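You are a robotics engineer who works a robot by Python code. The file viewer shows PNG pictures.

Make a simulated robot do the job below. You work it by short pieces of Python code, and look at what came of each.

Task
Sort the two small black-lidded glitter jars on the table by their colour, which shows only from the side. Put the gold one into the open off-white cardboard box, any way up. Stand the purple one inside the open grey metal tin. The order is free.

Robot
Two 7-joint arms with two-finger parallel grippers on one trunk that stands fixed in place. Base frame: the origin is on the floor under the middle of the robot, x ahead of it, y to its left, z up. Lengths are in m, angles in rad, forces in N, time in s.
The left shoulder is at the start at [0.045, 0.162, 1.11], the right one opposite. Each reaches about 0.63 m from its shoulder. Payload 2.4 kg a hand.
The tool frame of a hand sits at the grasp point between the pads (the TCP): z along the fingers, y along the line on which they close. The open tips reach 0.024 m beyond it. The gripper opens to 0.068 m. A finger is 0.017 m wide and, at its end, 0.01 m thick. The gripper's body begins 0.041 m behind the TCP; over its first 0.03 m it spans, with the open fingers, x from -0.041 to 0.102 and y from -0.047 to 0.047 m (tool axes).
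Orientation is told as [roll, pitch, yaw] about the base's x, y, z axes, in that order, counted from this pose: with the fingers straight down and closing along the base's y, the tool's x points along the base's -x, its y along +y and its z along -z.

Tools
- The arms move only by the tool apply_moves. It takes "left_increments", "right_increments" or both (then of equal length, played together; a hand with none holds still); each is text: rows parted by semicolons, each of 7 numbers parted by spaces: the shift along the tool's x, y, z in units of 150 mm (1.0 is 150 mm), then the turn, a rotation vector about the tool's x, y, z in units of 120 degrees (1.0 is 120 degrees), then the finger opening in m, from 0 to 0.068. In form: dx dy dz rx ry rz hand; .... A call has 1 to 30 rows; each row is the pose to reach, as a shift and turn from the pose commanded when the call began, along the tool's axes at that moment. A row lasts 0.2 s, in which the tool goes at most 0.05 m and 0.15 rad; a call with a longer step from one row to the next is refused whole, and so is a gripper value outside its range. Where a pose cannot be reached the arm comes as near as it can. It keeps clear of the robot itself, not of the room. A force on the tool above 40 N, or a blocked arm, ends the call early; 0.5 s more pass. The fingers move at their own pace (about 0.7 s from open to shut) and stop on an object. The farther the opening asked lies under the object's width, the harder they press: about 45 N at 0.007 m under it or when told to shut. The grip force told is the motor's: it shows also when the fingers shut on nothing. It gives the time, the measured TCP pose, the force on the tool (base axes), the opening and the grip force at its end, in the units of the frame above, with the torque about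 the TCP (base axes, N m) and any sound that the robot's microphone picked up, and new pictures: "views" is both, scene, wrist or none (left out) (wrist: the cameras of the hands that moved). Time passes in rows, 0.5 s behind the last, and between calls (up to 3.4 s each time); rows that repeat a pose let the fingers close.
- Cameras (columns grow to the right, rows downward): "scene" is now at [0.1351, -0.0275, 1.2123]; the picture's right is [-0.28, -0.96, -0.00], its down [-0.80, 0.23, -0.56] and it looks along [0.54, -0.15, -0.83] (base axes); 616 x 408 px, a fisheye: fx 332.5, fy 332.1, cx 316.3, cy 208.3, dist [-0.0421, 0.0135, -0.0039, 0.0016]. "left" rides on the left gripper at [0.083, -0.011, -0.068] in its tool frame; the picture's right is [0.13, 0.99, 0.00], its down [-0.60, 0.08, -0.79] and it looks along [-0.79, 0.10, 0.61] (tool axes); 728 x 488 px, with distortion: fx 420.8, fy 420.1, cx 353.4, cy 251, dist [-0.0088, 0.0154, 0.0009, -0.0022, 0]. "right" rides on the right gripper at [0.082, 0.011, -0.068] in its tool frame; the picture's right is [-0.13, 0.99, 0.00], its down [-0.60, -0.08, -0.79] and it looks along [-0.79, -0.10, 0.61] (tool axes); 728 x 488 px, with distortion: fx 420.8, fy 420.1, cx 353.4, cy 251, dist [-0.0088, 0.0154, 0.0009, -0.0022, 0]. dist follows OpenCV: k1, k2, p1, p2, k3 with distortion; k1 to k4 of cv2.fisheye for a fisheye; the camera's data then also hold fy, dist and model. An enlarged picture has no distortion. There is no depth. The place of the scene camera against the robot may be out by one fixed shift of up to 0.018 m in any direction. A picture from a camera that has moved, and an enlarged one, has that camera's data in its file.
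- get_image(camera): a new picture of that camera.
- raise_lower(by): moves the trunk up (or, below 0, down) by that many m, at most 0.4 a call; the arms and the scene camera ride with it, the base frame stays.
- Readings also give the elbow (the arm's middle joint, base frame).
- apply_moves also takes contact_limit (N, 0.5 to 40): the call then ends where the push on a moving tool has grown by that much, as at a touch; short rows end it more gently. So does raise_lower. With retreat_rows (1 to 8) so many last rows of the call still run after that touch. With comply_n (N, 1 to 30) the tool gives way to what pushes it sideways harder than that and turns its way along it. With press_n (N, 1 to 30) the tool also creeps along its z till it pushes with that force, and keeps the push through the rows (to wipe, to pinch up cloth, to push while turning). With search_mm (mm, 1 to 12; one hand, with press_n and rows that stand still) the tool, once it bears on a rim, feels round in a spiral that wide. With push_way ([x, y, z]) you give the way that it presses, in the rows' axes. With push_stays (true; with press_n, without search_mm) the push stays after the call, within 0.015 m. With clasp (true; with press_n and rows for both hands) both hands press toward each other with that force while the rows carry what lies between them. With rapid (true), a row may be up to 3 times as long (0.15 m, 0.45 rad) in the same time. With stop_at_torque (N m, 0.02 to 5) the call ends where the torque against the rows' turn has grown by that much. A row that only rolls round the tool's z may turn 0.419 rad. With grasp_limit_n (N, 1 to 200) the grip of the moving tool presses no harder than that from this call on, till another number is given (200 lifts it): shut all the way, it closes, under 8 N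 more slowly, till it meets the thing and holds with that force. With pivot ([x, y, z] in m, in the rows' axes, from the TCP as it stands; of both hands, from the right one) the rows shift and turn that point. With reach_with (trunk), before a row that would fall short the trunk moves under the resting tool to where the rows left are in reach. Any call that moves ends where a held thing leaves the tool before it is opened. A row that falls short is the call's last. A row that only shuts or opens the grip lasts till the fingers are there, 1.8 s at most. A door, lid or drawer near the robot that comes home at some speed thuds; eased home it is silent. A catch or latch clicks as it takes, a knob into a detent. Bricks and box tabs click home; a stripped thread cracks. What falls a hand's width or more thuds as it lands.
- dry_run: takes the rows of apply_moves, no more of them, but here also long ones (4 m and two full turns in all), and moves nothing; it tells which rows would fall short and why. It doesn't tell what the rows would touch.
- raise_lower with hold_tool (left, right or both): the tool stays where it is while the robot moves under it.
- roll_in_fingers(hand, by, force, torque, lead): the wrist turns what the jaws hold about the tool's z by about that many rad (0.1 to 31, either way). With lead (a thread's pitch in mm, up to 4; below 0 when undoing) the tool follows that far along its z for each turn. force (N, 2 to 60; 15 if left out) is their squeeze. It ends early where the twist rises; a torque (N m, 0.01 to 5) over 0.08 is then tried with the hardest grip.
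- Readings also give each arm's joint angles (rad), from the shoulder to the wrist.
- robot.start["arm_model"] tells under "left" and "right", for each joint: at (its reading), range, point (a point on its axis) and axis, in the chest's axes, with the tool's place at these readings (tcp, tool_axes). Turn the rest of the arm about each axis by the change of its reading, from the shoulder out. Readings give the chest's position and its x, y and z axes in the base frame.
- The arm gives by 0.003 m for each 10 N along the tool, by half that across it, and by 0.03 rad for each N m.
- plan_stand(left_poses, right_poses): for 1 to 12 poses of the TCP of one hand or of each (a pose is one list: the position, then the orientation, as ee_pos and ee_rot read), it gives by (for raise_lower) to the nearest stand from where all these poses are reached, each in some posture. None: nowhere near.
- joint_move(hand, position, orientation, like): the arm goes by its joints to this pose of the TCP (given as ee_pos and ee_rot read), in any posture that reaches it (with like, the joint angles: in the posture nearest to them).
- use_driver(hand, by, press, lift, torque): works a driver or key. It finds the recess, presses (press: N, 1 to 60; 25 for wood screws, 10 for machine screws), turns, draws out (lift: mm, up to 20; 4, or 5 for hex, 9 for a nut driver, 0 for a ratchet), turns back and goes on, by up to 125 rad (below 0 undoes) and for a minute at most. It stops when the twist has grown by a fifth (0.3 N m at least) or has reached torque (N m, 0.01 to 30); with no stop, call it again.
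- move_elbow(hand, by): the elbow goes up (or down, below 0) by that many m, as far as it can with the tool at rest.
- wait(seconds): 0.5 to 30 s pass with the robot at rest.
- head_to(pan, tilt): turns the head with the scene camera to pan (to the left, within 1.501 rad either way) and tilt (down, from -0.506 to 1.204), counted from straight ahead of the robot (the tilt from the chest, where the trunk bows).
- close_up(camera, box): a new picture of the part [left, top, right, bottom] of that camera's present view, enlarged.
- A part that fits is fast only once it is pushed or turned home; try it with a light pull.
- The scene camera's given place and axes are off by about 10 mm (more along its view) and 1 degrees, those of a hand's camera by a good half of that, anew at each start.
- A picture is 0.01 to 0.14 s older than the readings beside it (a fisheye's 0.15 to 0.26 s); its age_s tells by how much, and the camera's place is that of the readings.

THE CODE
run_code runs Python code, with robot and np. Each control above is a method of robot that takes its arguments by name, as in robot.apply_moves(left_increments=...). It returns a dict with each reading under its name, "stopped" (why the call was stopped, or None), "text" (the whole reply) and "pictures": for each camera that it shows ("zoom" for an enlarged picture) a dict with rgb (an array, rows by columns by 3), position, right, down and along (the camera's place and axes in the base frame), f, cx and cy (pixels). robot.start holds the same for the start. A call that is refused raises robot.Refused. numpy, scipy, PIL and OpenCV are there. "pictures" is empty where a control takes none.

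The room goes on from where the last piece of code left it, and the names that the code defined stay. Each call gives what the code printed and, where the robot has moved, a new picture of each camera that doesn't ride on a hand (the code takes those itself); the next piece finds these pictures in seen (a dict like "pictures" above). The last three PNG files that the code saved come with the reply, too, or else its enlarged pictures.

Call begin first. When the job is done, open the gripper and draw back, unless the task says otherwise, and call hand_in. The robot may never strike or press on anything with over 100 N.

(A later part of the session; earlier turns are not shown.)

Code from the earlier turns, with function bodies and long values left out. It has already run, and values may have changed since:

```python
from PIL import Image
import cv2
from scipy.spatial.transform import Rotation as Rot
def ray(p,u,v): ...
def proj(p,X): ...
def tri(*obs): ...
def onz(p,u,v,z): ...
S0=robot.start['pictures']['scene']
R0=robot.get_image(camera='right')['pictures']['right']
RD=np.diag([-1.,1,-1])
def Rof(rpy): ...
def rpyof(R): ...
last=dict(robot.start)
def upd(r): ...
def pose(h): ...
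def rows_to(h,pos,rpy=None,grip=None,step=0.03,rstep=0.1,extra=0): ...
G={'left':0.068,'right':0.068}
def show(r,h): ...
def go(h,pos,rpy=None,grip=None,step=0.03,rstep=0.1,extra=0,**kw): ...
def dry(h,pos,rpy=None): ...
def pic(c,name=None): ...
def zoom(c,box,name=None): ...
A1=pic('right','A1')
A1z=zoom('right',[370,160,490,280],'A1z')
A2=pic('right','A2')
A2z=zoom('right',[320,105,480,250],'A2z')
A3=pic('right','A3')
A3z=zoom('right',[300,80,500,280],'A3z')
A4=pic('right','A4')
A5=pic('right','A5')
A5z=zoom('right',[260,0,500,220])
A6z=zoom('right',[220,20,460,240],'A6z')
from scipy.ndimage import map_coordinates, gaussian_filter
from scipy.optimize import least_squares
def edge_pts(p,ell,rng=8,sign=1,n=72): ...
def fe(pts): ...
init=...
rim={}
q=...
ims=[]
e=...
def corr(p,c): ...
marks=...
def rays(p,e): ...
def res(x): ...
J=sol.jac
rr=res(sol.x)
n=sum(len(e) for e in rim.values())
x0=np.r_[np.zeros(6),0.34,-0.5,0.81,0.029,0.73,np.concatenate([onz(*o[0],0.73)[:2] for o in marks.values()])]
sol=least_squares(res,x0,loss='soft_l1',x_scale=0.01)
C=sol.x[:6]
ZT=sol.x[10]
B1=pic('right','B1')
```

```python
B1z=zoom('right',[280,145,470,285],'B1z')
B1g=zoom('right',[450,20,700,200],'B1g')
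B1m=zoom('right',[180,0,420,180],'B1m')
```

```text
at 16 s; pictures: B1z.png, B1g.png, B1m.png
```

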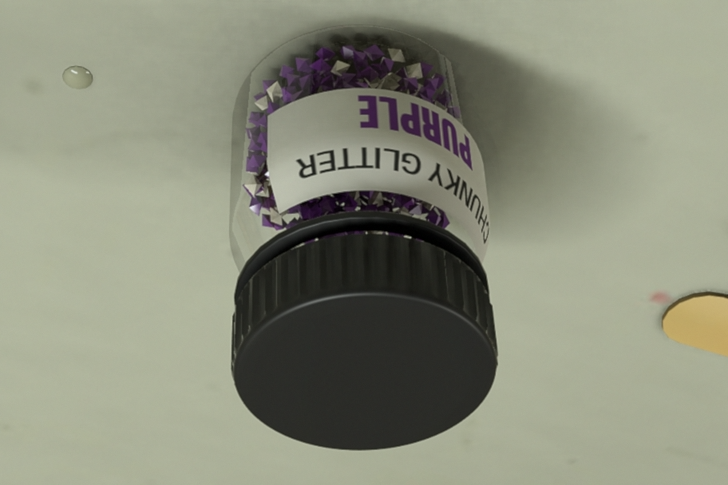

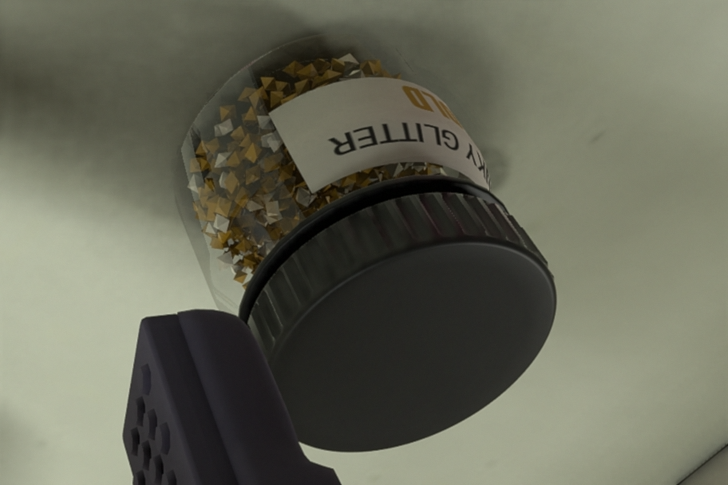

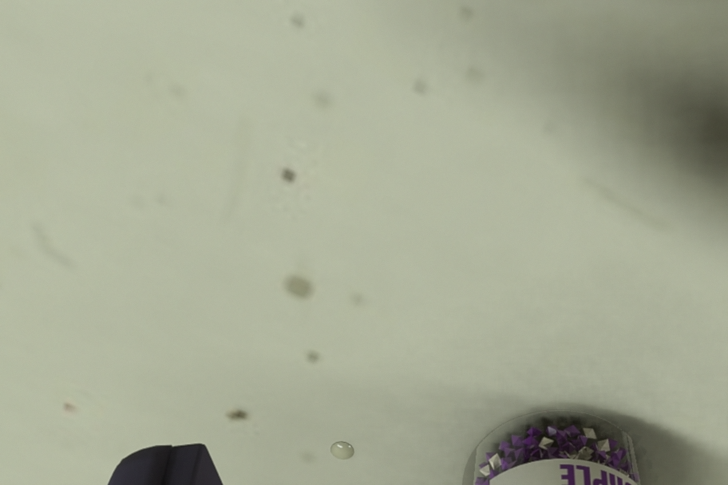

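```python
marks['d2']=[(A1z,155,185),(B1z,77.5,77)]
marks['m1']=[(A1z,45,89),(B1m,299,286)]
marks['m2']=[(A1z,58,197),(B1m,237,415)]
marks['m3']=[(A1z,87,130),(B1m,313,357)]
marks['pink2']=[(R0,420,213),(A1,410,294),(B1,254,306)]
x0=np.r_[C,0.34,-0.5,0.81,0.029,0.73,np.concatenate([onz(*o[0],0.73)[:2] for o in marks.values()])]
sol=least_squares(res,x0,loss='soft_l1',x_scale=0.01)
print(sol.x[:6],sol.x[6:11],sol.cost);C=sol.x[:6];ZT=sol.x[10];TIN=sol.x[6:10]
J=sol.jac;print(np.sqrt(np.diag(np.linalg.inv(J.T@J)))[:11])
def fitcirc(obs,x0):
    def f(x):
        o=[]
        for p,pts in obs:
            for u,v in pts:
                X=onz(p,u,v,x[2]);o.append(np.hypot(X[0]-x[0],X[1]-x[1])-x[3])
        return np.array(o)*1000
    s=least_squares(f,x0,x_scale=0.01);return s.x,s.fun.round(1)
print(fitcirc([(corr(B1z,C),[(234,372),(270,320),(365,293),(460,318),(496,365),(460,421),(360,450),(270,423)]),
(corr(A1z,C),[(282,326),(310,284),(380,262),(445,274),(473,310),(440,358),(365,379),(305,364)])],[0.535,-0.207,0.79,0.022]))
for zz in [0.785,0.79,0.795,0.80]:
    print(zz,'gold',fitcirc([(corr(B1g,C),[(278,382),(320,305),(400,256),(480,240),(540,260),(556,300),(520,375),(440,434),(350,451)])],[0.42,-0.16,zz,0.022])[0] if 0 else '')
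    P=np.array([onz(corr(B1g,C),u,v,zz) for u,v in [(278,382),(320,305),(400,256),(480,240),(540,260),(556,300),(520,375),(440,434),(350,451)]])
    A=np.c_[2*P[:,:2],np.ones(len(P))];s=np.linalg.lstsq(A,(P[:,:2]**2).sum(1),rcond=None)[0]
    print(s[:2],np.sqrt(s[2]+s[0]**2+s[1]**2), onz(corr(R0,C),495,43,zz))
```

```text
[-0.0035 -0.0003  0.002   0.0069 -0.0012  0.0029] [ 0.3399 -0.4993  0.8115  0.0293  0.7255] 61.33848971463795
[0.0006 0.0041 0.0032 0.0017 0.0019 0.0034 0.0003 0.0002 0.0051 0.0001
 0.0052]
(array([ 0.5398, -0.208 ,  0.7924,  0.0222]), array([ 0.5, -0.5, -1.2, -1.3,  0.1,  0.3,  1. , -0. ,  0.6,  1.1,  0.7,
        0.3,  0.2, -0.7, -0.9, -0.4]))
0.785 gold 
[ 0.4323 -0.1486] 0.02296800513311112 [ 0.427  -0.1594  0.785 ]
0.79 gold 
[ 0.4304 -0.1535] 0.022257653071000694 [ 0.4244 -0.1608  0.79  ]
0.795 gold 
[ 0.4284 -0.1585] 0.021547301008875166 [ 0.4218 -0.1621  0.795 ]
0.8 gold 
[ 0.4264 -0.1635] 0.020836948946762128 [ 0.4193 -0.1635  0.8   ]
at 16 s; pictures: none, as the robot has not moved
```

```python
dry('right',[0.44,-0.25,0.88],[0,0,1.5])
dry('right',[0.44,-0.12,0.97],[0,0,1.5])
print(robot.plan_stand(right_poses=[[0.54,-0.208,0.81,0,0,0],[0.54,-0.208,0.92,0,0,0],[0.34,-0.5,0.83,0,0,0],[0.34,-0.5,0.93,0,0,0]],left_poses=[[0.43,-0.156,0.81,0,0,-1.38],[0.43,-0.156,0.98,0,0,-1.38],[0.44,0.06,0.81,0,0,-1.38],[0.44,0.06,0.98,0,0,-1.38]])['text'])
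```

```text
every row is in reach
every row is in reach
by: None
at 16 s; pictures: scene
```

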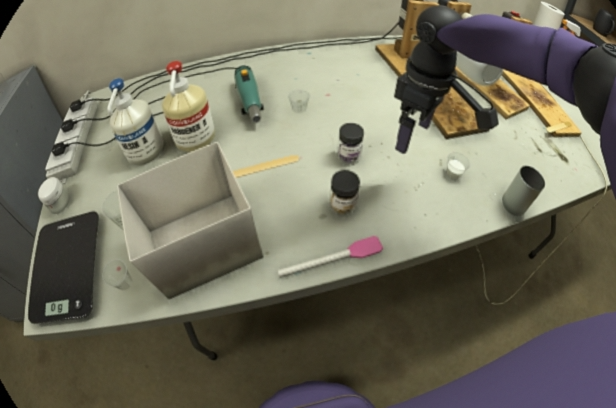

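```python
print(robot.plan_stand(right_poses=[[0.54,-0.208,0.81,0,0,0],[0.54,-0.208,0.92,0,0,0],[0.34,-0.5,0.83,0,0,0],[0.34,-0.5,0.93,0,0,0]])['text'])
print(robot.plan_stand(left_poses=[[0.43,-0.156,0.81,0,0,-1.38],[0.43,-0.156,0.98,0,0,-1.38],[0.44,0.06,0.81,0,0,-1.38],[0.44,0.06,0.98,0,0,-1.38]])['text'])
print(robot.plan_stand(right_poses=[[0.43,-0.156,0.81,0,0,1.76],[0.43,-0.156,0.98,0,0,1.76],[0.43,0.11,0.81,0,0,1.76],[0.43,0.11,0.98,0,0,1.76]])['text'])
go('right',[0.44,-0.25,0.88],[0,0,1.5],extra=1)
B2=pic('right','B2')
u,v=proj(corr(B2,C),[[0.43,-0.156,0.765]])[0]
B2z=zoom('right',[u-105,v-70,u+105,v+70],'B2z')
```

```text
by: None
by: None
by: None
t 19.1 stopped None pos [0.4409, -0.2494, 0.8803] rot [-0.001, 0.003, 1.503] F [0.3, 0.5, 0.2] T [-0.01, 0.0, 0.0] open 0.0679 gf 0.1
at 19 s; pictures: scene, B2.png, B2z.png
```

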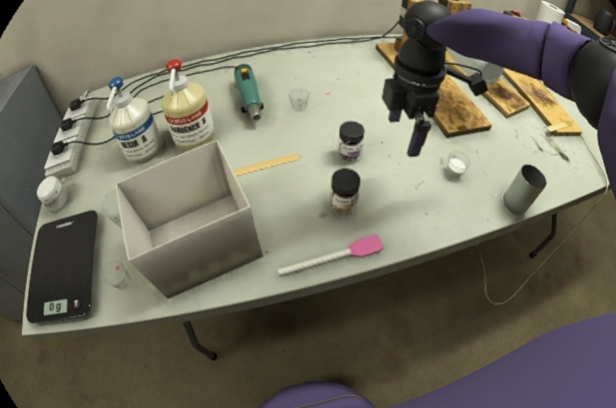

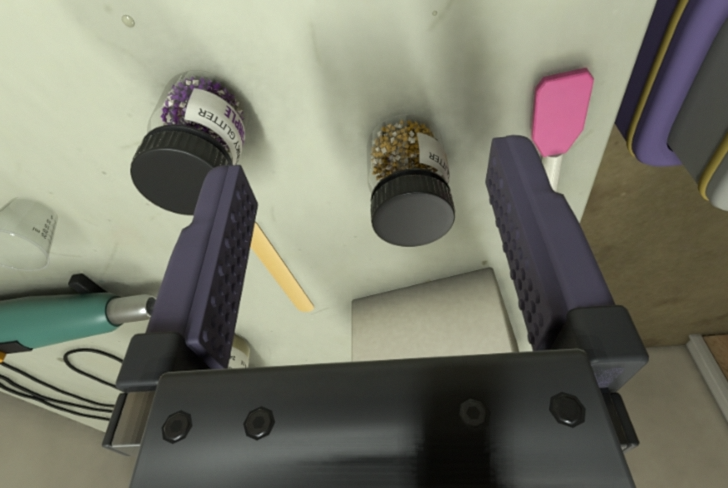

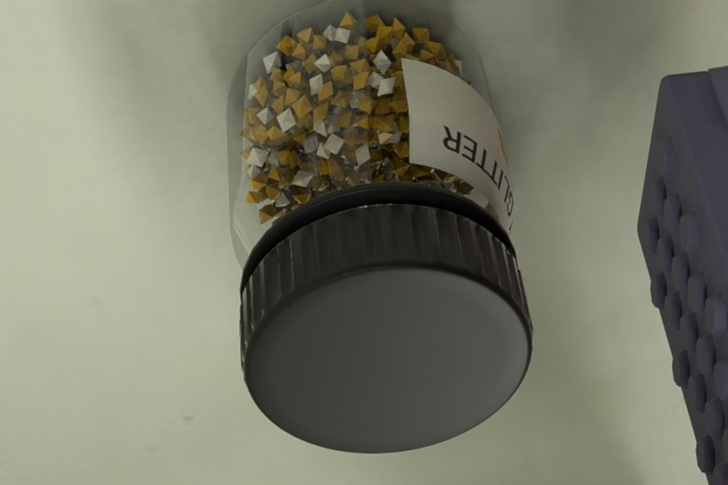

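```python
gobs=[(corr(B1g,C),[(278,382),(320,305),(400,256),(480,240),(540,260),(556,300),(520,375),(440,434),(350,451)]),
(corr(B2z,C),[(245,370),(285,302),(400,265),(490,287),(531,350),(480,424),(370,453),(280,425)])]
print(fitcirc(gobs,[0.43,-0.156,0.79,0.022]))
print('box bottom',onz(corr(B2,C),352,299,ZT),onz(corr(B2,C),492,267,ZT))
for h,ps in [('right',[[0.54,-0.208,0.81,0,0,0],[0.54,-0.208,0.92,0,0,0],[0.34,-0.5,0.83,0,0,0],[0.34,-0.5,0.93,0,0,0],[0.43,-0.156,0.81,0,0,1.76],[0.43,0.11,0.81,0,0,1.76],[0.43,0.11,0.98,0,0,1.76]]),('left',[[0.43,-0.156,0.81,0,0,-1.38],[0.43,-0.156,0.98,0,0,-1.38],[0.44,0.06,0.81,0,0,-1.38],[0.44,0.06,0.98,0,0,-1.38]])]:
    for p in ps: print(h,p,robot.plan_stand(**{h+'_poses':[p]})['text'])
```

```text
(array([ 0.4283, -0.1589,  0.7953,  0.0217]), array([-0.8, -0.2, -0.1,  0.1,  0.1, -0.4, -0.8,  0.3,  0. ,  0.6,  0.3,
        0.1,  0.1,  0.4,  0.3,  0.2, -0.1]))
box bottom [0.4996 0.0245 0.7255] [ 0.3645 -0.0046  0.7255]
right [0.54, -0.208, 0.81, 0, 0, 0] by: None
right [0.54, -0.208, 0.92, 0, 0, 0] by: None
right [0.34, -0.5, 0.83, 0, 0, 0] by: -0.2
right [0.34, -0.5, 0.93, 0, 0, 0] by: None
right [0.43, -0.156, 0.81, 0, 0, 1.76] by: -0.1
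right [0.43, 0.11, 0.81, 0, 0, 1.76] by: None
right [0.43, 0.11, 0.98, 0, 0, 1.76] by: None
left [0.43, -0.156, 0.81, 0, 0, -1.38] by: None
left [0.43, -0.156, 0.98, 0, 0, -1.38] by: None
left [0.44, 0.06, 0.81, 0, 0, -1.38] by: -0.2
left [0.44, 0.06, 0.98, 0, 0, -1.38] by: 0.0
at 19 s; pictures: scene
```

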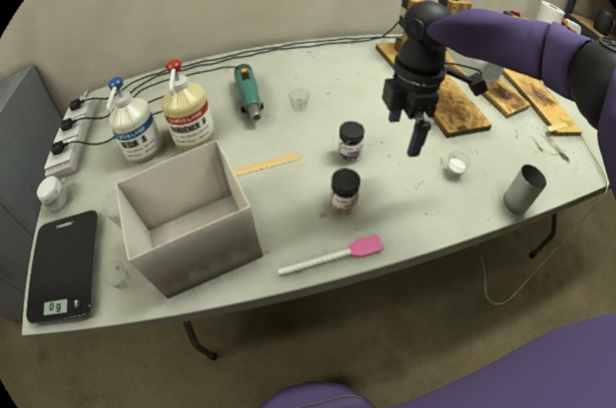

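```python
go('right',[0.43,-0.20,0.98],[0,0,1.6],extra=1)
go('right',[0.42,-0.12,1.0],[-0.35,0,1.76] if 0 else rpyof(Rot.from_euler('z',1.76).as_matrix()@Rot.from_euler('y',0.3).as_matrix()@RD),extra=1)
B3=pic('right','B3')
print(last['right_joint angles'],last['right_elbow'],last['chest position'])
```

```text
t 20.5 stopped None pos [0.4293, -0.1995, 0.9793] rot [0.002, -0.002, 1.6] F [0.2, -0.2, -1.2] T [-0.03, 0.02, 0.0] open 0.0679 gf 0.0
t 21.9 stopped None pos [0.419, -0.1214, 1.0023] rot [0.001, 0.301, 1.761] F [0.6, -0.3, 0.4] T [0.0, -0.02, -0.01] open 0.0679 gf 0.1
[1.979, 0.442, -1.84, 1.484, 1.649, -1.686, -0.77] [0.2618, -0.2424, 1.1751] [0.0308, -0.0002, 1.1164]
at 22 s; pictures: scene, B3.png
```

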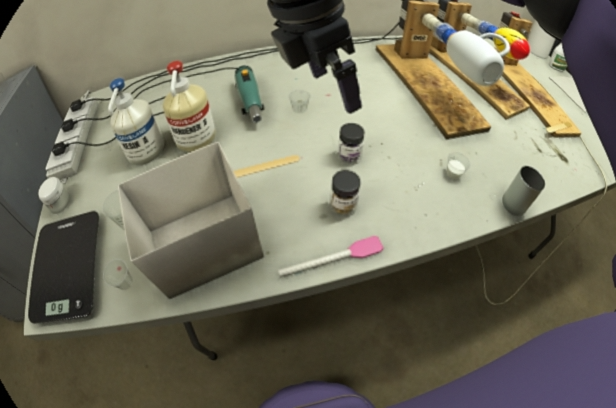

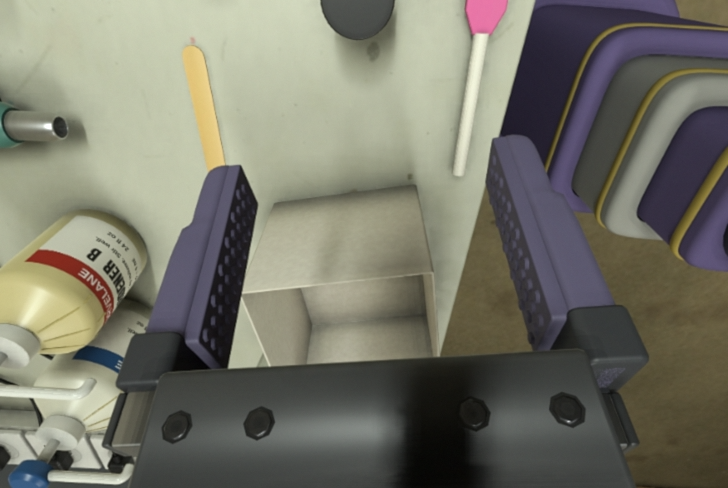

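```python
p=corr(B3,C)
b1=onz(p,274,203,ZT);b2=onz(p,416,184,ZT);print(b1,b2,np.linalg.norm(b1-b2))
for zz in [0.85,0.86,0.87,0.88]:
    t1=onz(p,243,293,zz);t2=onz(p,432,272,zz);print(zz,t1,t2,np.linalg.norm(t1-t2))
print(tri((p,243,293),(corr(R0,C),686,123)))
print('inner far floor corners',onz(p,313,325,ZT+.002),onz(p,427,315,ZT+.002))
dry('right',[0.42,0.10,0.99],[0,0,1.76])
dry('left',[0.42,0.06,0.99],[0,0,-1.38])
```

```text
[0.5031 0.0245 0.7255] [ 0.3673 -0.007   0.7255] 0.13946446834675463
0.85 [0.5033 0.0344 0.85  ] [0.3653 0.0019 0.85  ] 0.1417462241787629
0.86 [0.5    0.0255 0.86  ] [ 0.3678 -0.0057  0.86  ] 0.13583630678872707
0.87 [0.4967 0.0166 0.87  ] [ 0.3702 -0.0132  0.87  ] 0.12992638939869122
0.88 [0.4934 0.0077 0.88  ] [ 0.3727 -0.0207  0.88  ] 0.12401647200865538
(array([0.5014, 0.0289, 0.8552]), [0.0006118893777366184, 0.0006118893777366922])
inner far floor corners [0.4633 0.1866 0.7275] [0.3303 0.1574 0.7275]
right hand would fall short: row 4, 5, 8 (row 4: the arm would meet the other arm; short by 0.019 m and 0.017 rad; no clear posture reaches the last pose from here; it does with the tool turned by [0.052, -0.262, 0.0] rad about the base axes; with reach_with the robot looks for a place from which the rows are in reach)
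every row is in reach
at 22 s; pictures: scene
```

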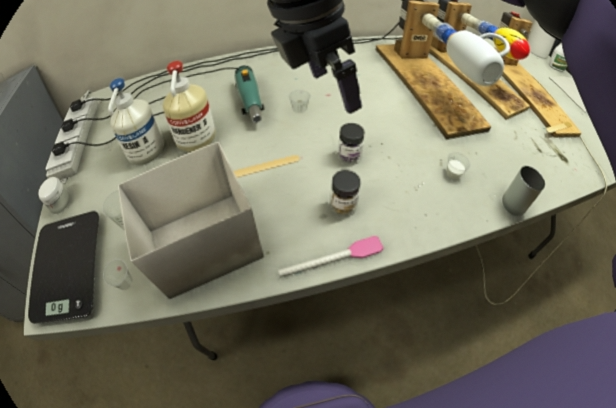

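```python
print(onz(S0,24,333,ZT),onz(S0,88,91,ZT))
r=upd(robot.head_to(pan=0.7,tilt=0.6))
Image.fromarray(r['pictures']['scene']['rgb']).save('hl.png');HL=r['pictures']['scene']
r=upd(robot.head_to(pan=-1.0,tilt=0.6))
Image.fromarray(r['pictures']['scene']['rgb']).save('hr.png')
r=upd(robot.head_to(pan=-0.281,tilt=0.974))
dry('left',[0.30,0.22,1.17],[0,0,0])
```

```text
[0.3237 0.525  0.7255] [1.1154 0.4824 0.7255]
every row is in reach
at 27 s; pictures: scene, hl.png, hr.png
```

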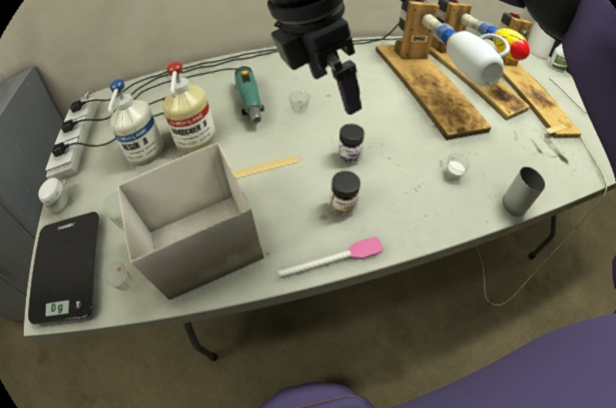

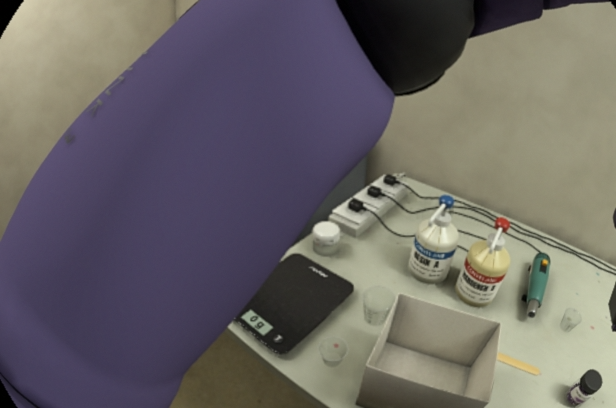

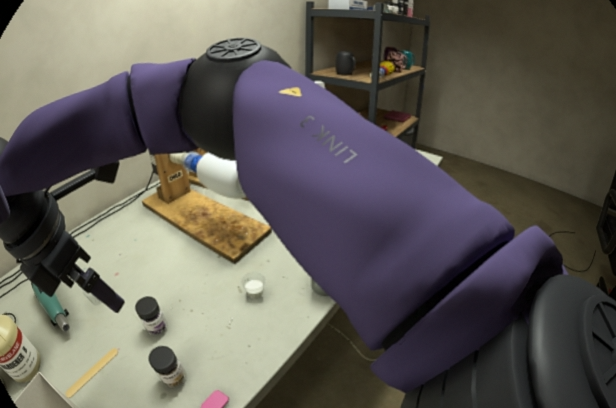

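```python
dry('left',[0.28,0.30,1.15],[0,0,0])
go('left',[0.28,0.30,1.15],[0,0,0])
print(last['left_elbow'])
go('right',[0.42,-0.16,0.96],[0,0,1.8])
dry('right',[0.409,0.121,0.96],[0,0,1.8])
dry('right',[0.409,0.121,0.81],[0,0,1.8])
dry('right',[0.429,-0.158,0.81],[0,0,1.8])
dry('right',[0.54,-0.208,0.81],[0,0,0])
```

```text
every row is in reach
t 30.0 stopped None pos [0.2794, 0.3032, 1.1486] rot [-0.004, 0.002, -0.001] F [-0.6, 0.1, 0.5] T [-0.01, 0.0, -0.01] open 0.068 gf 0.1
[0.0952, 0.3807, 1.2065]
t 31.3 stopped None pos [0.4192, -0.1603, 0.9602] rot [0.004, -0.003, 1.799] F [-0.1, -0.5, 0.7] T [-0.01, -0.01, 0.03] open 0.0679 gf 0.1
every row is in reach
right hand would fall short: row 11 (row 11: joint 2 at its end (1 is at the shoulder); short by 0.03 m and 0.0 rad; the last pose is in reach with the trunk moved by -0.1 m; with reach_with the robot looks for a place from which the rows are in reach)
every row is in reach
right hand would fall short: row 13, 14, 15, 16, 17, 18 (row 13: the arm is stretched; short by 0.012 m and 0.105 rad; the last pose is in reach with the trunk moved by -0.25 m; with reach_with the robot looks for a place from which the rows are in reach)
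at 31 s; pictures: scene
```

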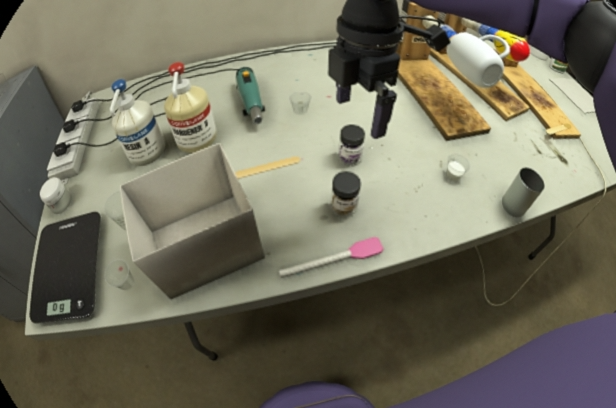

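```python
r=upd(robot.raise_lower(by=-0.08,hold_tool='right'));print(r['text'])
r=upd(robot.raise_lower(by=-0.07,hold_tool='right'));print(r['text'])
dry('right',[0.409,0.121,0.96],[0,0,1.8])
dry('right',[0.409,0.121,0.81],[0,0,1.8])
dry('right',[0.429,-0.158,0.81],[0,0,1.8])
dry('right',[0.54,-0.208,0.81],[0,0,0])
```

```text
time: 33.0
left_ee_pos: [0.2853, 0.3007, 1.0639]
left_ee_rot: [-0.002, 0.018, -0.004]
left_contact_force: [-0.9, 0.2, 0.0]
left_torque: [0.03, 0.03, -0.01]
left_opening: 0.068
left_grasp_force: 0.1
left_joint angles: [2.971, 1.222, -2.239, 1.782, 2.068, -2.021, 0.536]
left_elbow: [0.1027, 0.381, 1.1256]
right_ee_pos: [0.4192, -0.1598, 0.9606]
right_ee_rot: [0.004, -0.001, 1.799]
right_contact_force: [-1.2, 0.2, -0.2]
right_torque: [0.0, 0.03, 0.01]
right_opening: 0.0679
right_grasp_force: 0.0
right_joint angles: [2.068, 0.71, -1.717, 1.51, 1.827, -1.67, -1.007]
right_elbow: [0.2428, -0.3002, 1.0993]
trunk travel left (down, up): [-0.249, 0.6]
chest position: [0.041, 0.0002, 1.0365]
chest axes: [[0.9884, -0.0001, -0.1516], [0.0, 1.0, -0.0009], [0.1516, 0.0008, 0.9884]]
head pan, tilt: [-0.279, 0.974]
time: 34.8
left_ee_pos: [0.2992, 0.3003, 0.98]
left_ee_rot: [-0.002, 0.063, -0.001]
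left_contact_force: [0.3, 0.0, -0.5]
left_torque: [0.0, -0.03, 0.0]
left_opening: 0.068
left_grasp_force: 0.1
left_joint angles: [2.979, 1.225, -2.25, 1.796, 2.065, -2.011, 0.541]
left_elbow: [0.1198, 0.3812, 1.0546]
right_ee_pos: [0.4205, -0.1602, 0.9601]
right_ee_rot: [0.003, -0.001, 1.799]
right_contact_force: [-0.1, 1.1, 0.3]
right_torque: [0.01, 0.02, 0.0]
right_opening: 0.0679
right_grasp_force: 0.0
right_joint angles: [2.264, 0.675, -1.653, 1.422, 1.922, -1.845, -1.019]
right_elbow: [0.2507, -0.2885, 1.0602]
trunk travel left (down, up): [-0.179, 0.67]
chest position: [0.0553, 0.0002, 0.9689]
chest axes: [[0.9789, -0.0002, -0.2045], [0.0, 1.0, -0.0008], [0.2045, 0.0008, 0.9789]]
head pan, tilt: [-0.279, 0.974]
the left hand was carried 0.014 m aside
right hand would fall short: row 10 (row 10: joint 2 at its end (1 is at the shoulder); short by 0.014 m and 0.0 rad; the last pose is in reach with the trunk moved by 0.1 m; with reach_with the robot looks for a place from which the rows are in reach)
every row is in reach
every row is in reach
right hand would fall short: row 17, 18 (row 17: the arm is stretched; short by 0.005 m and 0.035 rad; the last pose is in reach with the trunk moved by -0.1 m; with reach_with the robot looks for a place from which the rows are in reach)
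at 35 s; pictures: scene
```

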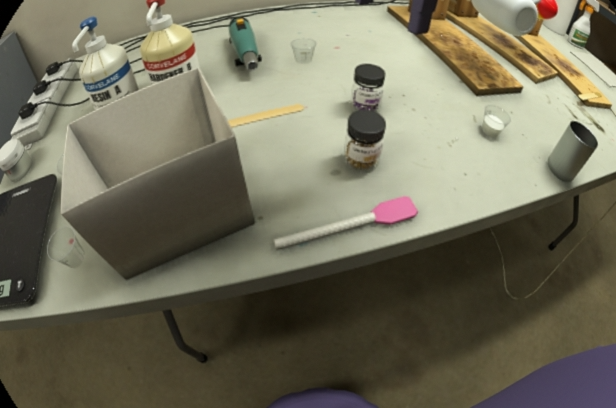

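```python
upd(robot.head_to(pan=-0.2,tilt=0.75))
go('right',[0.429,-0.158,0.86],[0,0,1.8],grip=0.0,extra=2)
go('right',[0.429,-0.158,0.832],[0,0,1.8],step=0.01,extra=1)
zoom('scene',[280,100,460,260],'s1')
pic('right','r1')
```

```text
t 37.8 stopped None pos [0.4297, -0.1602, 0.8602] rot [0.008, 0.003, 1.798] F [0.6, -0.5, 0.0] T [0.0, -0.05, 0.02] open 0.0 gf 35.3
t 38.7 stopped None pos [0.4288, -0.1573, 0.8299] rot [-0.002, -0.002, 1.798] F [0.2, -0.5, -0.7] T [0.0, 0.0, -0.03] open 0.0 gf 35.0
at 39 s; pictures: scene, s1.png, r1.png
```

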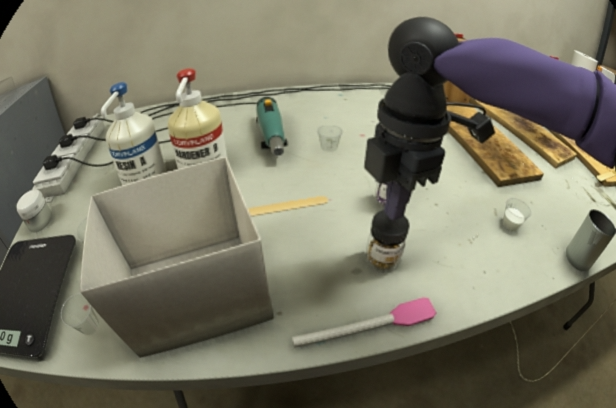

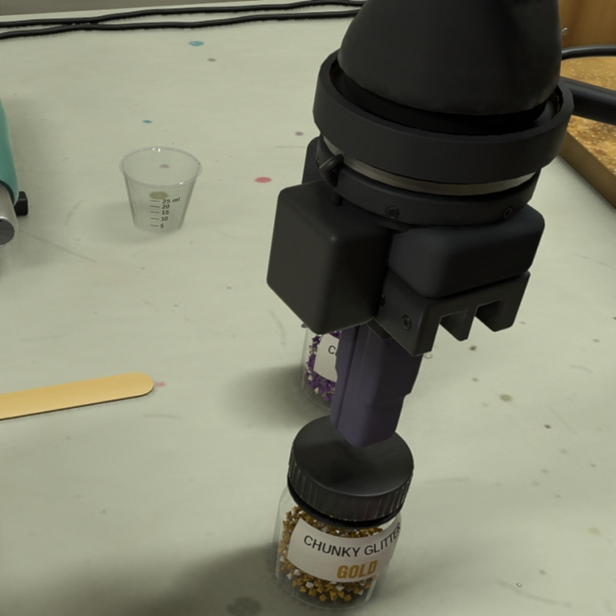

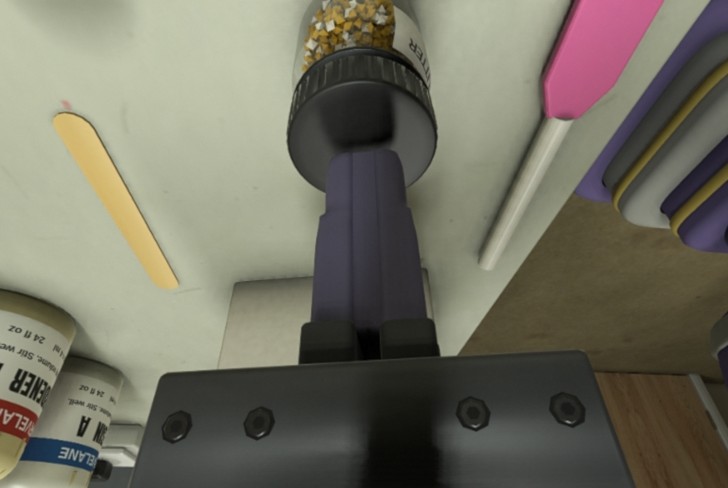

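```python
r=go('right',[0.429,-0.158,0.808],[0,0,1.8],step=0.0008,contact_limit=2.5)
r=upd(robot.wait(seconds=1.0));show(r,'right')
T1=pic('right','r1')
```

```text
t 42.0 stopped stopped in row 14 (right hand): the force on the tool changed by as much as was asked; the commanded pose now lies on the row's line, as far along as the tool got pos [0.4291, -0.1571, 0.8213] rot [-0.004, -0.002, 1.798] F [-0.1, 0.4, 1.5] T [0.0, 0.0, 0.01] open 0.0 gf 34.3
t 43.0 stopped None pos [0.429, -0.1571, 0.8213] rot [-0.004, -0.002, 1.798] F [0.8, -0.5, 0.7] T [-0.03, 0.03, 0.02] open 0.0 gf 34.7
at 43 s; pictures: scene, r1.png
```

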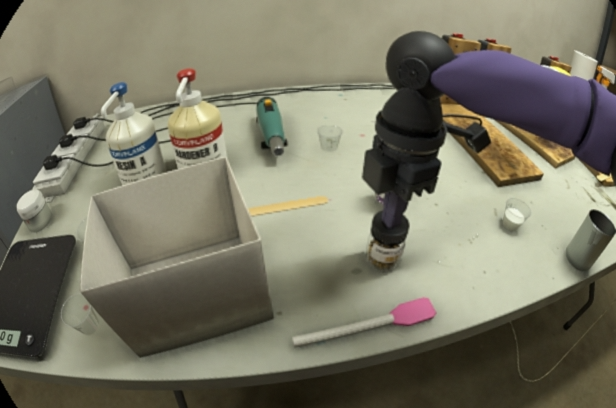

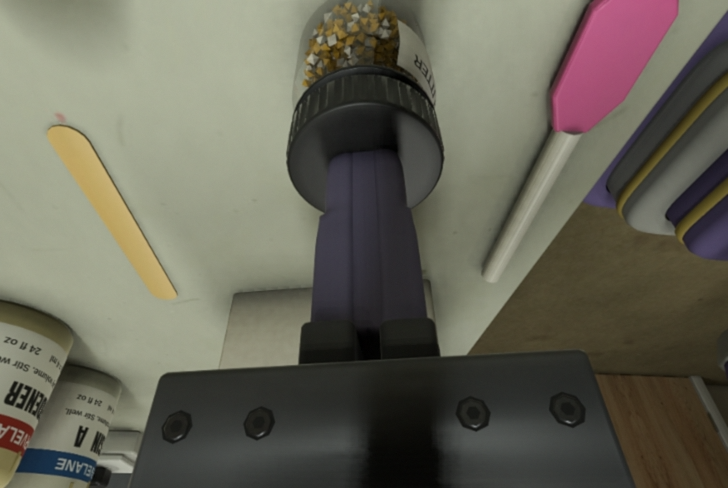

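```python
T1z=zoom('right',[245,55,485,225],'T1z')
go('right',[0.429,-0.158,0.845],[0,0,1.8],step=0.01)
go('right',[0.429,-0.158,0.845],[0,0,1.8],grip=0.068,extra=3)
T2=pic('right');T2z=zoom('right',[245,0,485,170],'T2z')
```

```text
t 44.1 stopped None pos [0.4297, -0.1584, 0.8446] rot [-0.004, -0.002, 1.806] F [0.6, -0.9, -0.2] T [0.0, -0.03, -0.03] open 0.0 gf 34.1
t 45.0 stopped None pos [0.4288, -0.1591, 0.8463] rot [0.0, 0.0, 1.798] F [0.4, 1.3, -0.7] T [-0.03, -0.02, -0.02] open 0.0677 gf 0.1
at 45 s; pictures: scene, T1z.png, T2z.png
```

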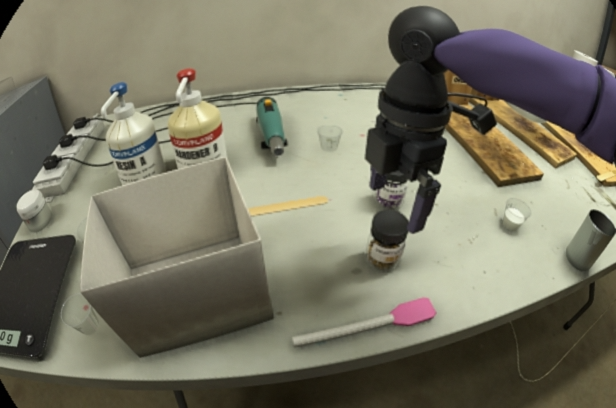

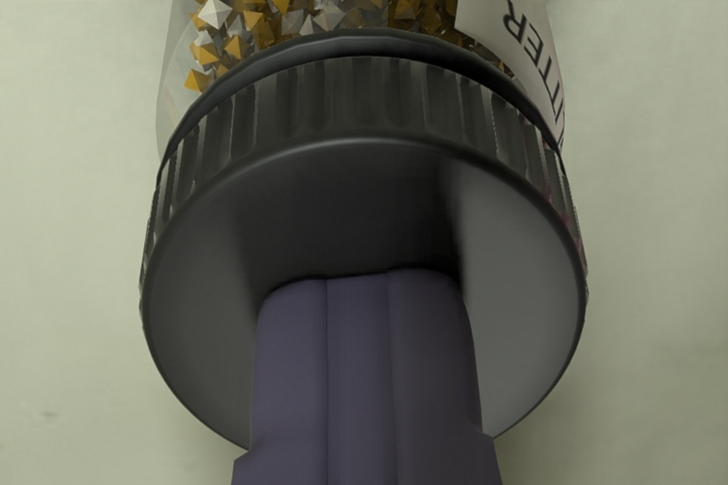

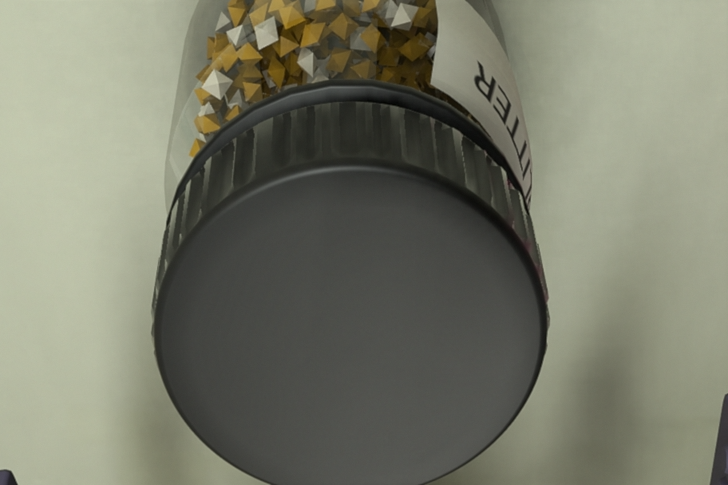

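```python
lidobs={'g':[(B1g,[(278,382),(320,305),(400,256),(480,240),(540,260),(556,300),(520,375),(440,434),(350,451)]),
(B2z,[(245,370),(285,302),(400,265),(490,287),(531,350),(480,424),(370,453),(280,425)]),
(T1z,[(141,310),(190,196),(280,143),(370,131),(470,153),(555,215),(587,300),(545,398),(185,403)]),
(T2z,[(154,335),(195,225),(270,173),(360,159),(450,181),(520,240),(547,325),(500,441),(205,454)])],
'p':[(B1z,[(234,372),(270,320),(365,293),(460,318),(496,365),(460,421),(360,450),(270,423)]),
(A1z,[(282,326),(310,284),(380,262),(445,274),(473,310),(440,358),(365,379),(305,364)])]}
ZL=0.7973-0.0005
def res2(x):
    out=list(res(x[:-5]));c=x[:6]
    for k,cxy in (('g',x[-5:-3]),('p',x[-3:-1])):
        for p,pts in lidobs[k]:
            q=corr(p,c)
            for u,v in pts:
                X=onz(q,u,v,ZL);out.append((np.hypot(*(X[:2]-cxy))-x[-1])/0.001)
    return np.array(out)
s2=least_squares(res2,np.r_[sol.x,0.429,-0.158,0.54,-0.208,0.022],loss='soft_l1',x_scale=0.01)
print(s2.x[:6],s2.x[6:11],s2.x[-5:],s2.cost)
J=s2.jac;print(np.sqrt(np.diag(np.linalg.inv(J.T@J)))[:11]);print(s2.fun[-51:].round(1))
C=s2.x[:6];ZT=s2.x[10];TIN=s2.x[6:10];GOLD=s2.x[-5:-3];PUR=s2.x[-3:-1]
# finger tip check
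print('tip edge mid',onz(corr(T1z,C),358,275,0.7973), T1['position'])
```

```text
[-0.0035  0.002  -0.0001  0.0056 -0.0016  0.0043] [ 0.3398 -0.4993  0.815   0.0293  0.7293] [ 0.429  -0.1568  0.5388 -0.2085  0.0222] 71.39358944278408
[0.0005 0.0008 0.0008 0.0015 0.0017 0.0032 0.0003 0.0002 0.0009 0.0001
 0.0012]
[-0.8 -0.2 -0.3 -0.2 -0.4 -0.9 -1.3 -0.1 -0.2 -0.3 -0.4 -0.1  0.2  0.7
  0.5 -0.2 -0.9  0.7  0.9  0.9  0.6  0.3  0.2  0.3 -0.1 -0.   0.7  0.1
 -0.2 -0.5 -0.5 -0.2  0.3  1.6  2.6  0.6 -0.3 -1.1 -1.4 -0.2 -0.1  0.7
 -0.1  0.3  0.8  0.4  0.2  0.3 -0.5 -0.7 -0.5]
tip edge mid [ 0.4306 -0.1641  0.7973] [ 0.4369 -0.2404  0.8891]
at 45 s; pictures: none, as the robot has not moved
```

```python
go('right',[0.429,-0.1572,0.8115],[0,0,1.8],step=0.008,extra=1,contact_limit=6)
W0=upd(robot.wait(seconds=1.0))['right_contact_force'];print(W0)
go('right',[0.429,-0.1572,0.8115],[0,0,1.8],grip=0.0,extra=7,grasp_limit_n=15)
zoom('scene',[320,150,460,290],'s1');pic('right','r1')
```

```text
t 46.8 stopped None pos [0.4283, -0.1564, 0.8096] rot [0.001, 0.002, 1.798] F [-0.3, -0.1, -1.1] T [0.02, 0.0, -0.03] open 0.0677 gf 0.1
[0.4, -0.4, 0.5]
t 49.9 stopped None pos [0.4289, -0.1575, 0.8123] rot [0.0, 0.007, 1.802] F [-0.3, 0.2, -0.2] T [-0.02, -0.03, 0.0] open 0.0444 gf 12.9
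at 50 s; pictures: scene, s1.png, r1.png
```

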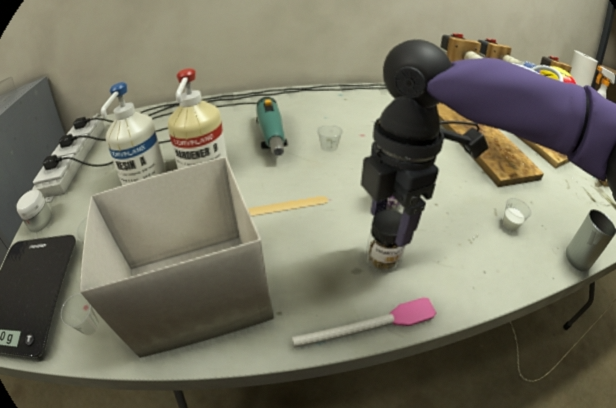

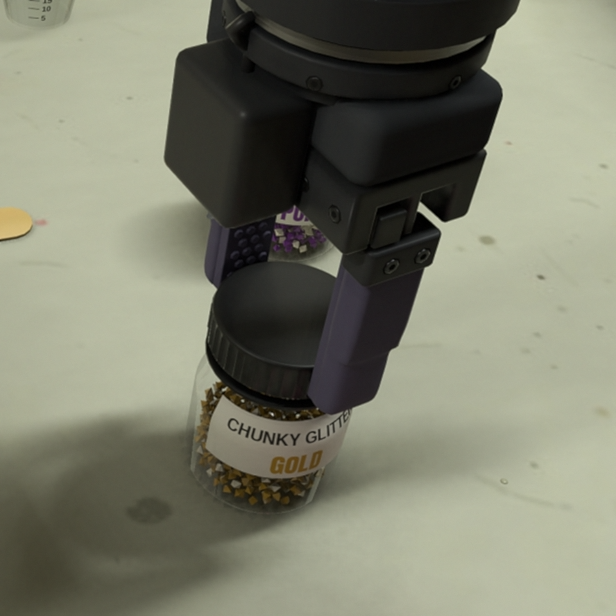

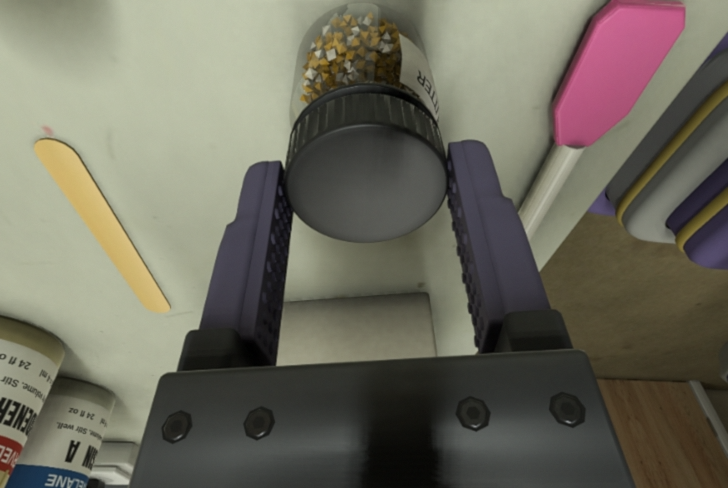

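```python
G0=pic('right')
CMD={}
def pose(h):
    if h in CMD: return CMD[h]
    return np.array(last[h+'_ee_pos']),Rof(last[h+'_ee_rot'])
def go(h,pos,rpy=None,grip=None,step=0.03,rstep=0.1,extra=0,**kw):
    R1=pose(h)[1] if rpy is None else Rof(rpy)
    s,g=rows_to(h,pos,rpy,grip,step,rstep,extra)
    r=upd(robot.apply_moves(**{h+'_increments':s},**kw));G[h]=g
    pm,Rm=np.array(r[h+'_ee_pos']),Rof(r[h+'_ee_rot'])
    if r['stopped'] or np.linalg.norm(pm-pos)>0.004: CMD[h]=(pm,Rm)
    else:
        a=0.35
        CMD[h]=(np.array(pos)*(1-a)+a*pm,R1@Rot.from_rotvec(a*Rot.from_matrix(R1.T@Rm).as_rotvec()).as_matrix())
    show(r,h)
    ex=[l for l in r['text'].split('\n') if not any(l.startswith(k) for k in('time','left_','right_','trunk','chest','head'))]
    if ex: print('   >>',ex)
    return r
go('right',[0.429,-0.1572,0.832],[0,0,1.8],step=0.005,extra=1)
r=upd(robot.wait(seconds=1.5));show(r,'right')
G1=pic('right','r1')
```

```text
t 51.0 stopped None pos [0.4301, -0.1565, 0.8325] rot [0.007, -0.003, 1.8] F [-0.2, -0.4, -0.5] T [-0.01, -0.05, 0.02] open 0.0446 gf 12.4
   >> ["right joints allow a turn about the tool's z of: [4.014, -1.92]"]
t 52.5 stopped None pos [0.4299, -0.1566, 0.8322] rot [0.005, -0.003, 1.8] F [-0.1, -0.7, 0.2] T [0.01, -0.01, 0.01] open 0.0446 gf 12.7
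at 53 s; pictures: scene, r1.png
```

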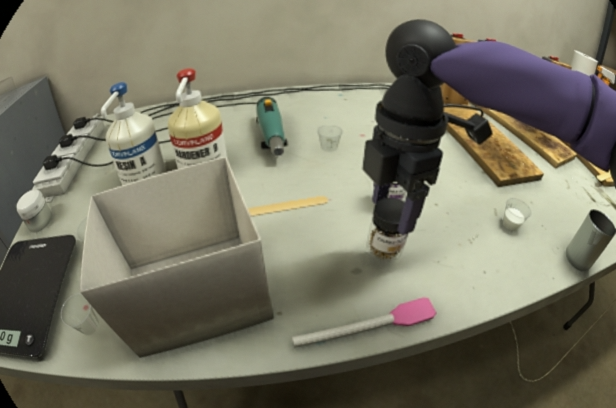

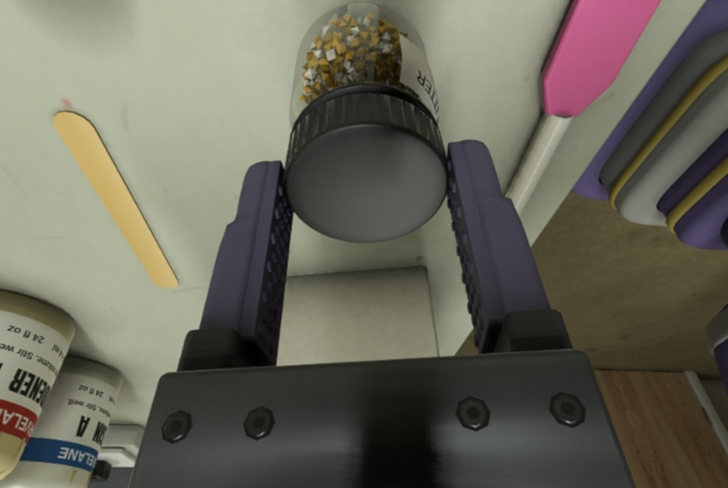

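```python
go('right',[0.429,-0.1572,0.97],[0,0,1.8],step=0.02)
def dry_path(h,pts):
    p0,R0_=pose(h);rows=[]
    for pos,rpy in pts:
        rows.append(np.r_[R0_.T@(np.array(pos)-p0)/0.15,Rot.from_matrix(R0_.T@Rof(rpy)).as_rotvec()/np.radians(120),G[h]])
    print(robot.dry_run(**{h+'_increments':';'.join(' '.join('%.5f'%x for x in r) for r in rows)})['text'])
ctr=np.array([0.416,0.092]);ax=np.array([-0.226,0.974])
for off in [0.0,0.015,0.025]:
    q=ctr+off*ax
    pts=[(np.r_[np.array([0.429,-0.157])*(1-t)+t*q,0.97],[0,0,1.8]) for t in np.linspace(0.1,1,10)]+[(np.r_[q,zz],[0,0,1.8]) for zz in np.linspace(0.95,0.812,8)]
    print(off,q);dry_path('right',pts)
```

```text
t 54.4 stopped None pos [0.429, -0.1575, 0.9705] rot [-0.002, -0.001, 1.802] F [-0.4, 0.1, -0.9] T [0.01, 0.04, 0.0] open 0.0446 gf 12.5
   >> ["right joints allow a turn about the tool's z of: [4.363, -1.92]"]
0.0 [0.416 0.092]
every row is in reach
0.015 [0.4126 0.1066]
right hand would fall short: row 10 (row 10: joint 2 at its end (1 is at the shoulder); short by 0.009 m and 0.0 rad; another posture of the arm reaches the last pose; with reach_with the robot looks for a place from which the rows are in reach)
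0.025 [0.4103 0.1163]
right hand would fall short: row 10, 11 (row 10: joint 2 at its end (1 is at the shoulder); short by 0.018 m and 0.0 rad; another posture of the arm reaches the last pose; with reach_with the robot looks for a place from which the rows are in reach)
at 54 s; pictures: scene
```

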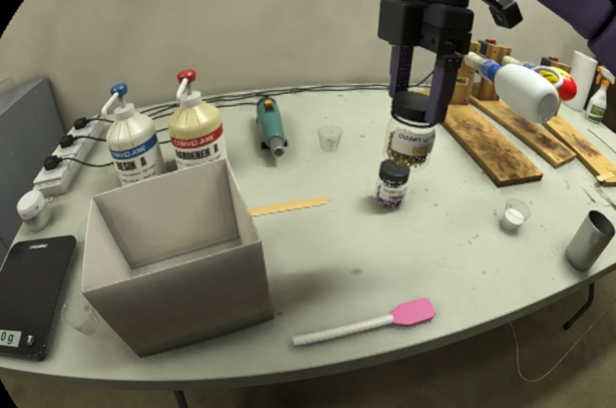

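```python
go('right',[0.416,0.09,0.97],[0,0,1.8],step=0.02,extra=1)
upd(robot.head_to(pan=0.2,tilt=0.6))
P=pic('right','r1')
print(last['right_elbow'],last['right_joint angles'])
```

```text
t 57.6 stopped None pos [0.4173, 0.0916, 0.9716] rot [0.0, -0.001, 1.802] F [-1.1, -0.3, -1.8] T [0.03, 0.02, -0.01] open 0.0446 gf 12.8
   >> ["right joints allow a turn about the tool's z of: [3.84, -2.094]"]
[0.2599, -0.055, 1.0639] [2.246, -0.353, -1.562, 0.466, 1.92, -1.885, -0.923]
at 59 s; pictures: scene, r1.png
```

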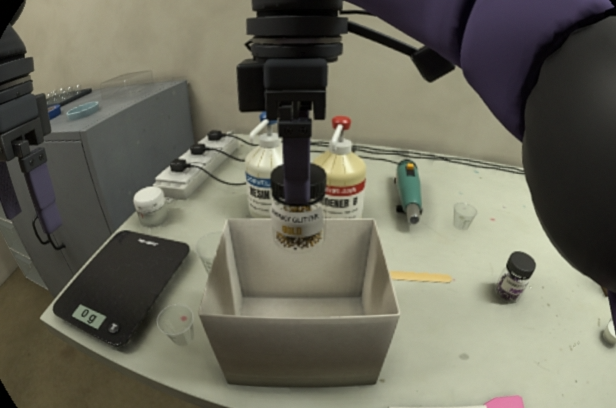

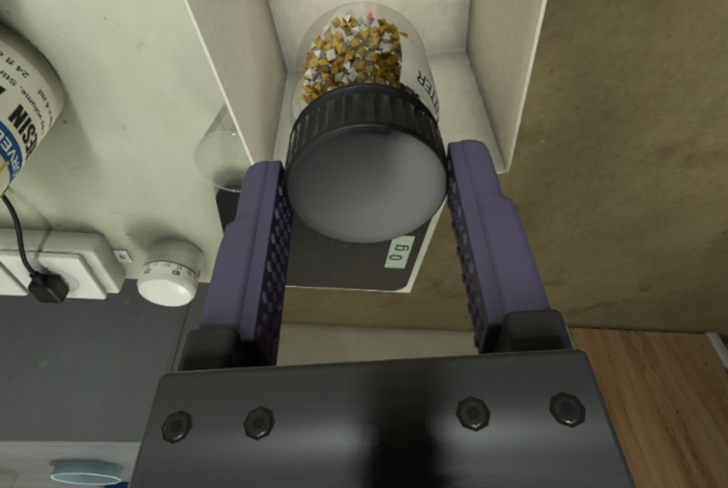

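```python
print('far rim corner',onz(corr(P,C),508,172,0.860))
q=ctr+0.02*ax
go('right',[0.415,0.097,0.91],[0,0,1.8],step=0.015)
go('right',np.r_[q,0.85],[0,0,1.8],step=0.01,contact_limit=4)
upd(robot.head_to(pan=0.25,tilt=0.7))
pic('right','r1');print(last['right_elbow'])
```

```text
far rim corner [0.3272 0.1611 0.86  ]
t 60.7 stopped None pos [0.4151, 0.0964, 0.9098] rot [-0.002, -0.001, 1.802] F [-0.4, -0.1, -1.5] T [0.0, 0.03, 0.0] open 0.0446 gf 12.6
   >> ["right joints allow a turn about the tool's z of: [3.84, -2.269]"]
t 63.7 stopped None pos [0.4097, 0.1102, 0.8513] rot [-0.002, -0.001, 1.802] F [0.8, 0.0, -0.8] T [0.03, -0.03, -0.01] open 0.0446 gf 12.8
   >> ["right joints allow a turn about the tool's z of: [3.84, -2.269]"]
[0.2932, -0.0828, 1.0137]
at 65 s; pictures: scene, r1.png
```

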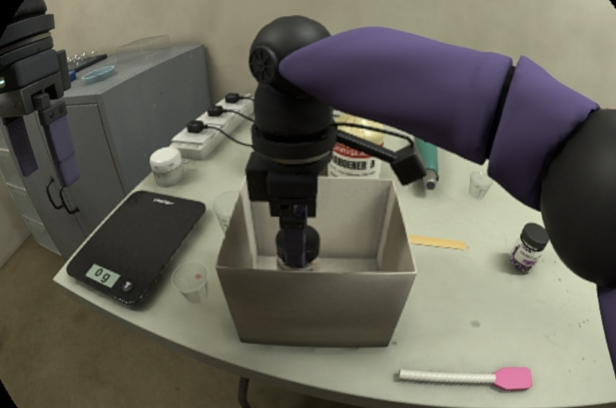

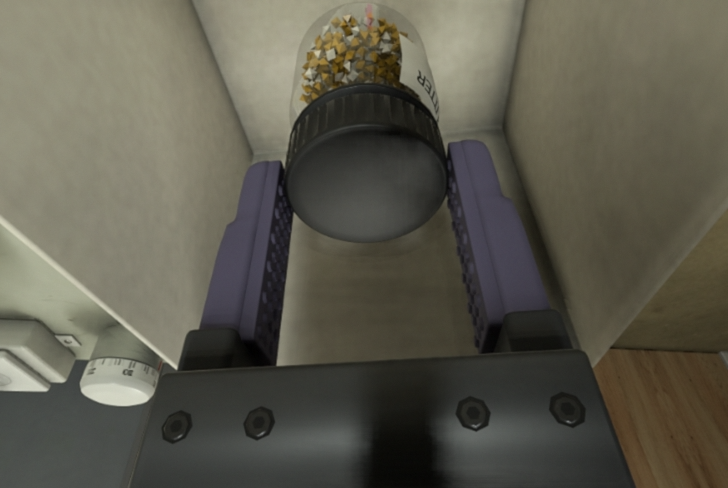

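```python
go('right',np.r_[q,0.823],[0,0,1.8],step=0.004,contact_limit=4)
r=go('right',np.r_[q,0.805],[0,0,1.8],step=0.0008,contact_limit=2.5)
r=upd(robot.wait(seconds=1.0));show(r,'right')
pic('right','r1');zoom('scene',[210,130,450,310],'s1')
```

```text
t 66.6 stopped None pos [0.4109, 0.1113, 0.8209] rot [-0.002, -0.001, 1.802] F [0.3, 0.6, -0.7] T [0.01, -0.02, 0.01] open 0.0446 gf 12.4
   >> ["right joints allow a turn about the tool's z of: [3.84, -2.269]"]
t 69.0 stopped stopped in row 9 (right hand): the force on the tool changed by as much as was asked; the commanded pose now lies on the row's line, as far along as the tool got pos [0.4105, 0.1097, 0.8173] rot [-0.002, -0.001, 1.802] F [0.0, 0.5, -0.8] T [-0.01, 0.0, 0.0] open 0.0446 gf 12.3
   >> ["right joints allow a turn about the tool's z of: [3.84, -2.269]", "stopped in row 9 (right hand): the force on the tool changed by as much as was asked; the commanded pose now lies on the row's line, as far along as the tool got"]
t 70.0 stopped None pos [0.4105, 0.1097, 0.8173] rot [-0.002, -0.001, 1.802] F [1.3, 0.3, -1.9] T [0.0, 0.05, -0.01] open 0.0446 gf 12.3
at 70 s; pictures: scene, r1.png, s1.png
```

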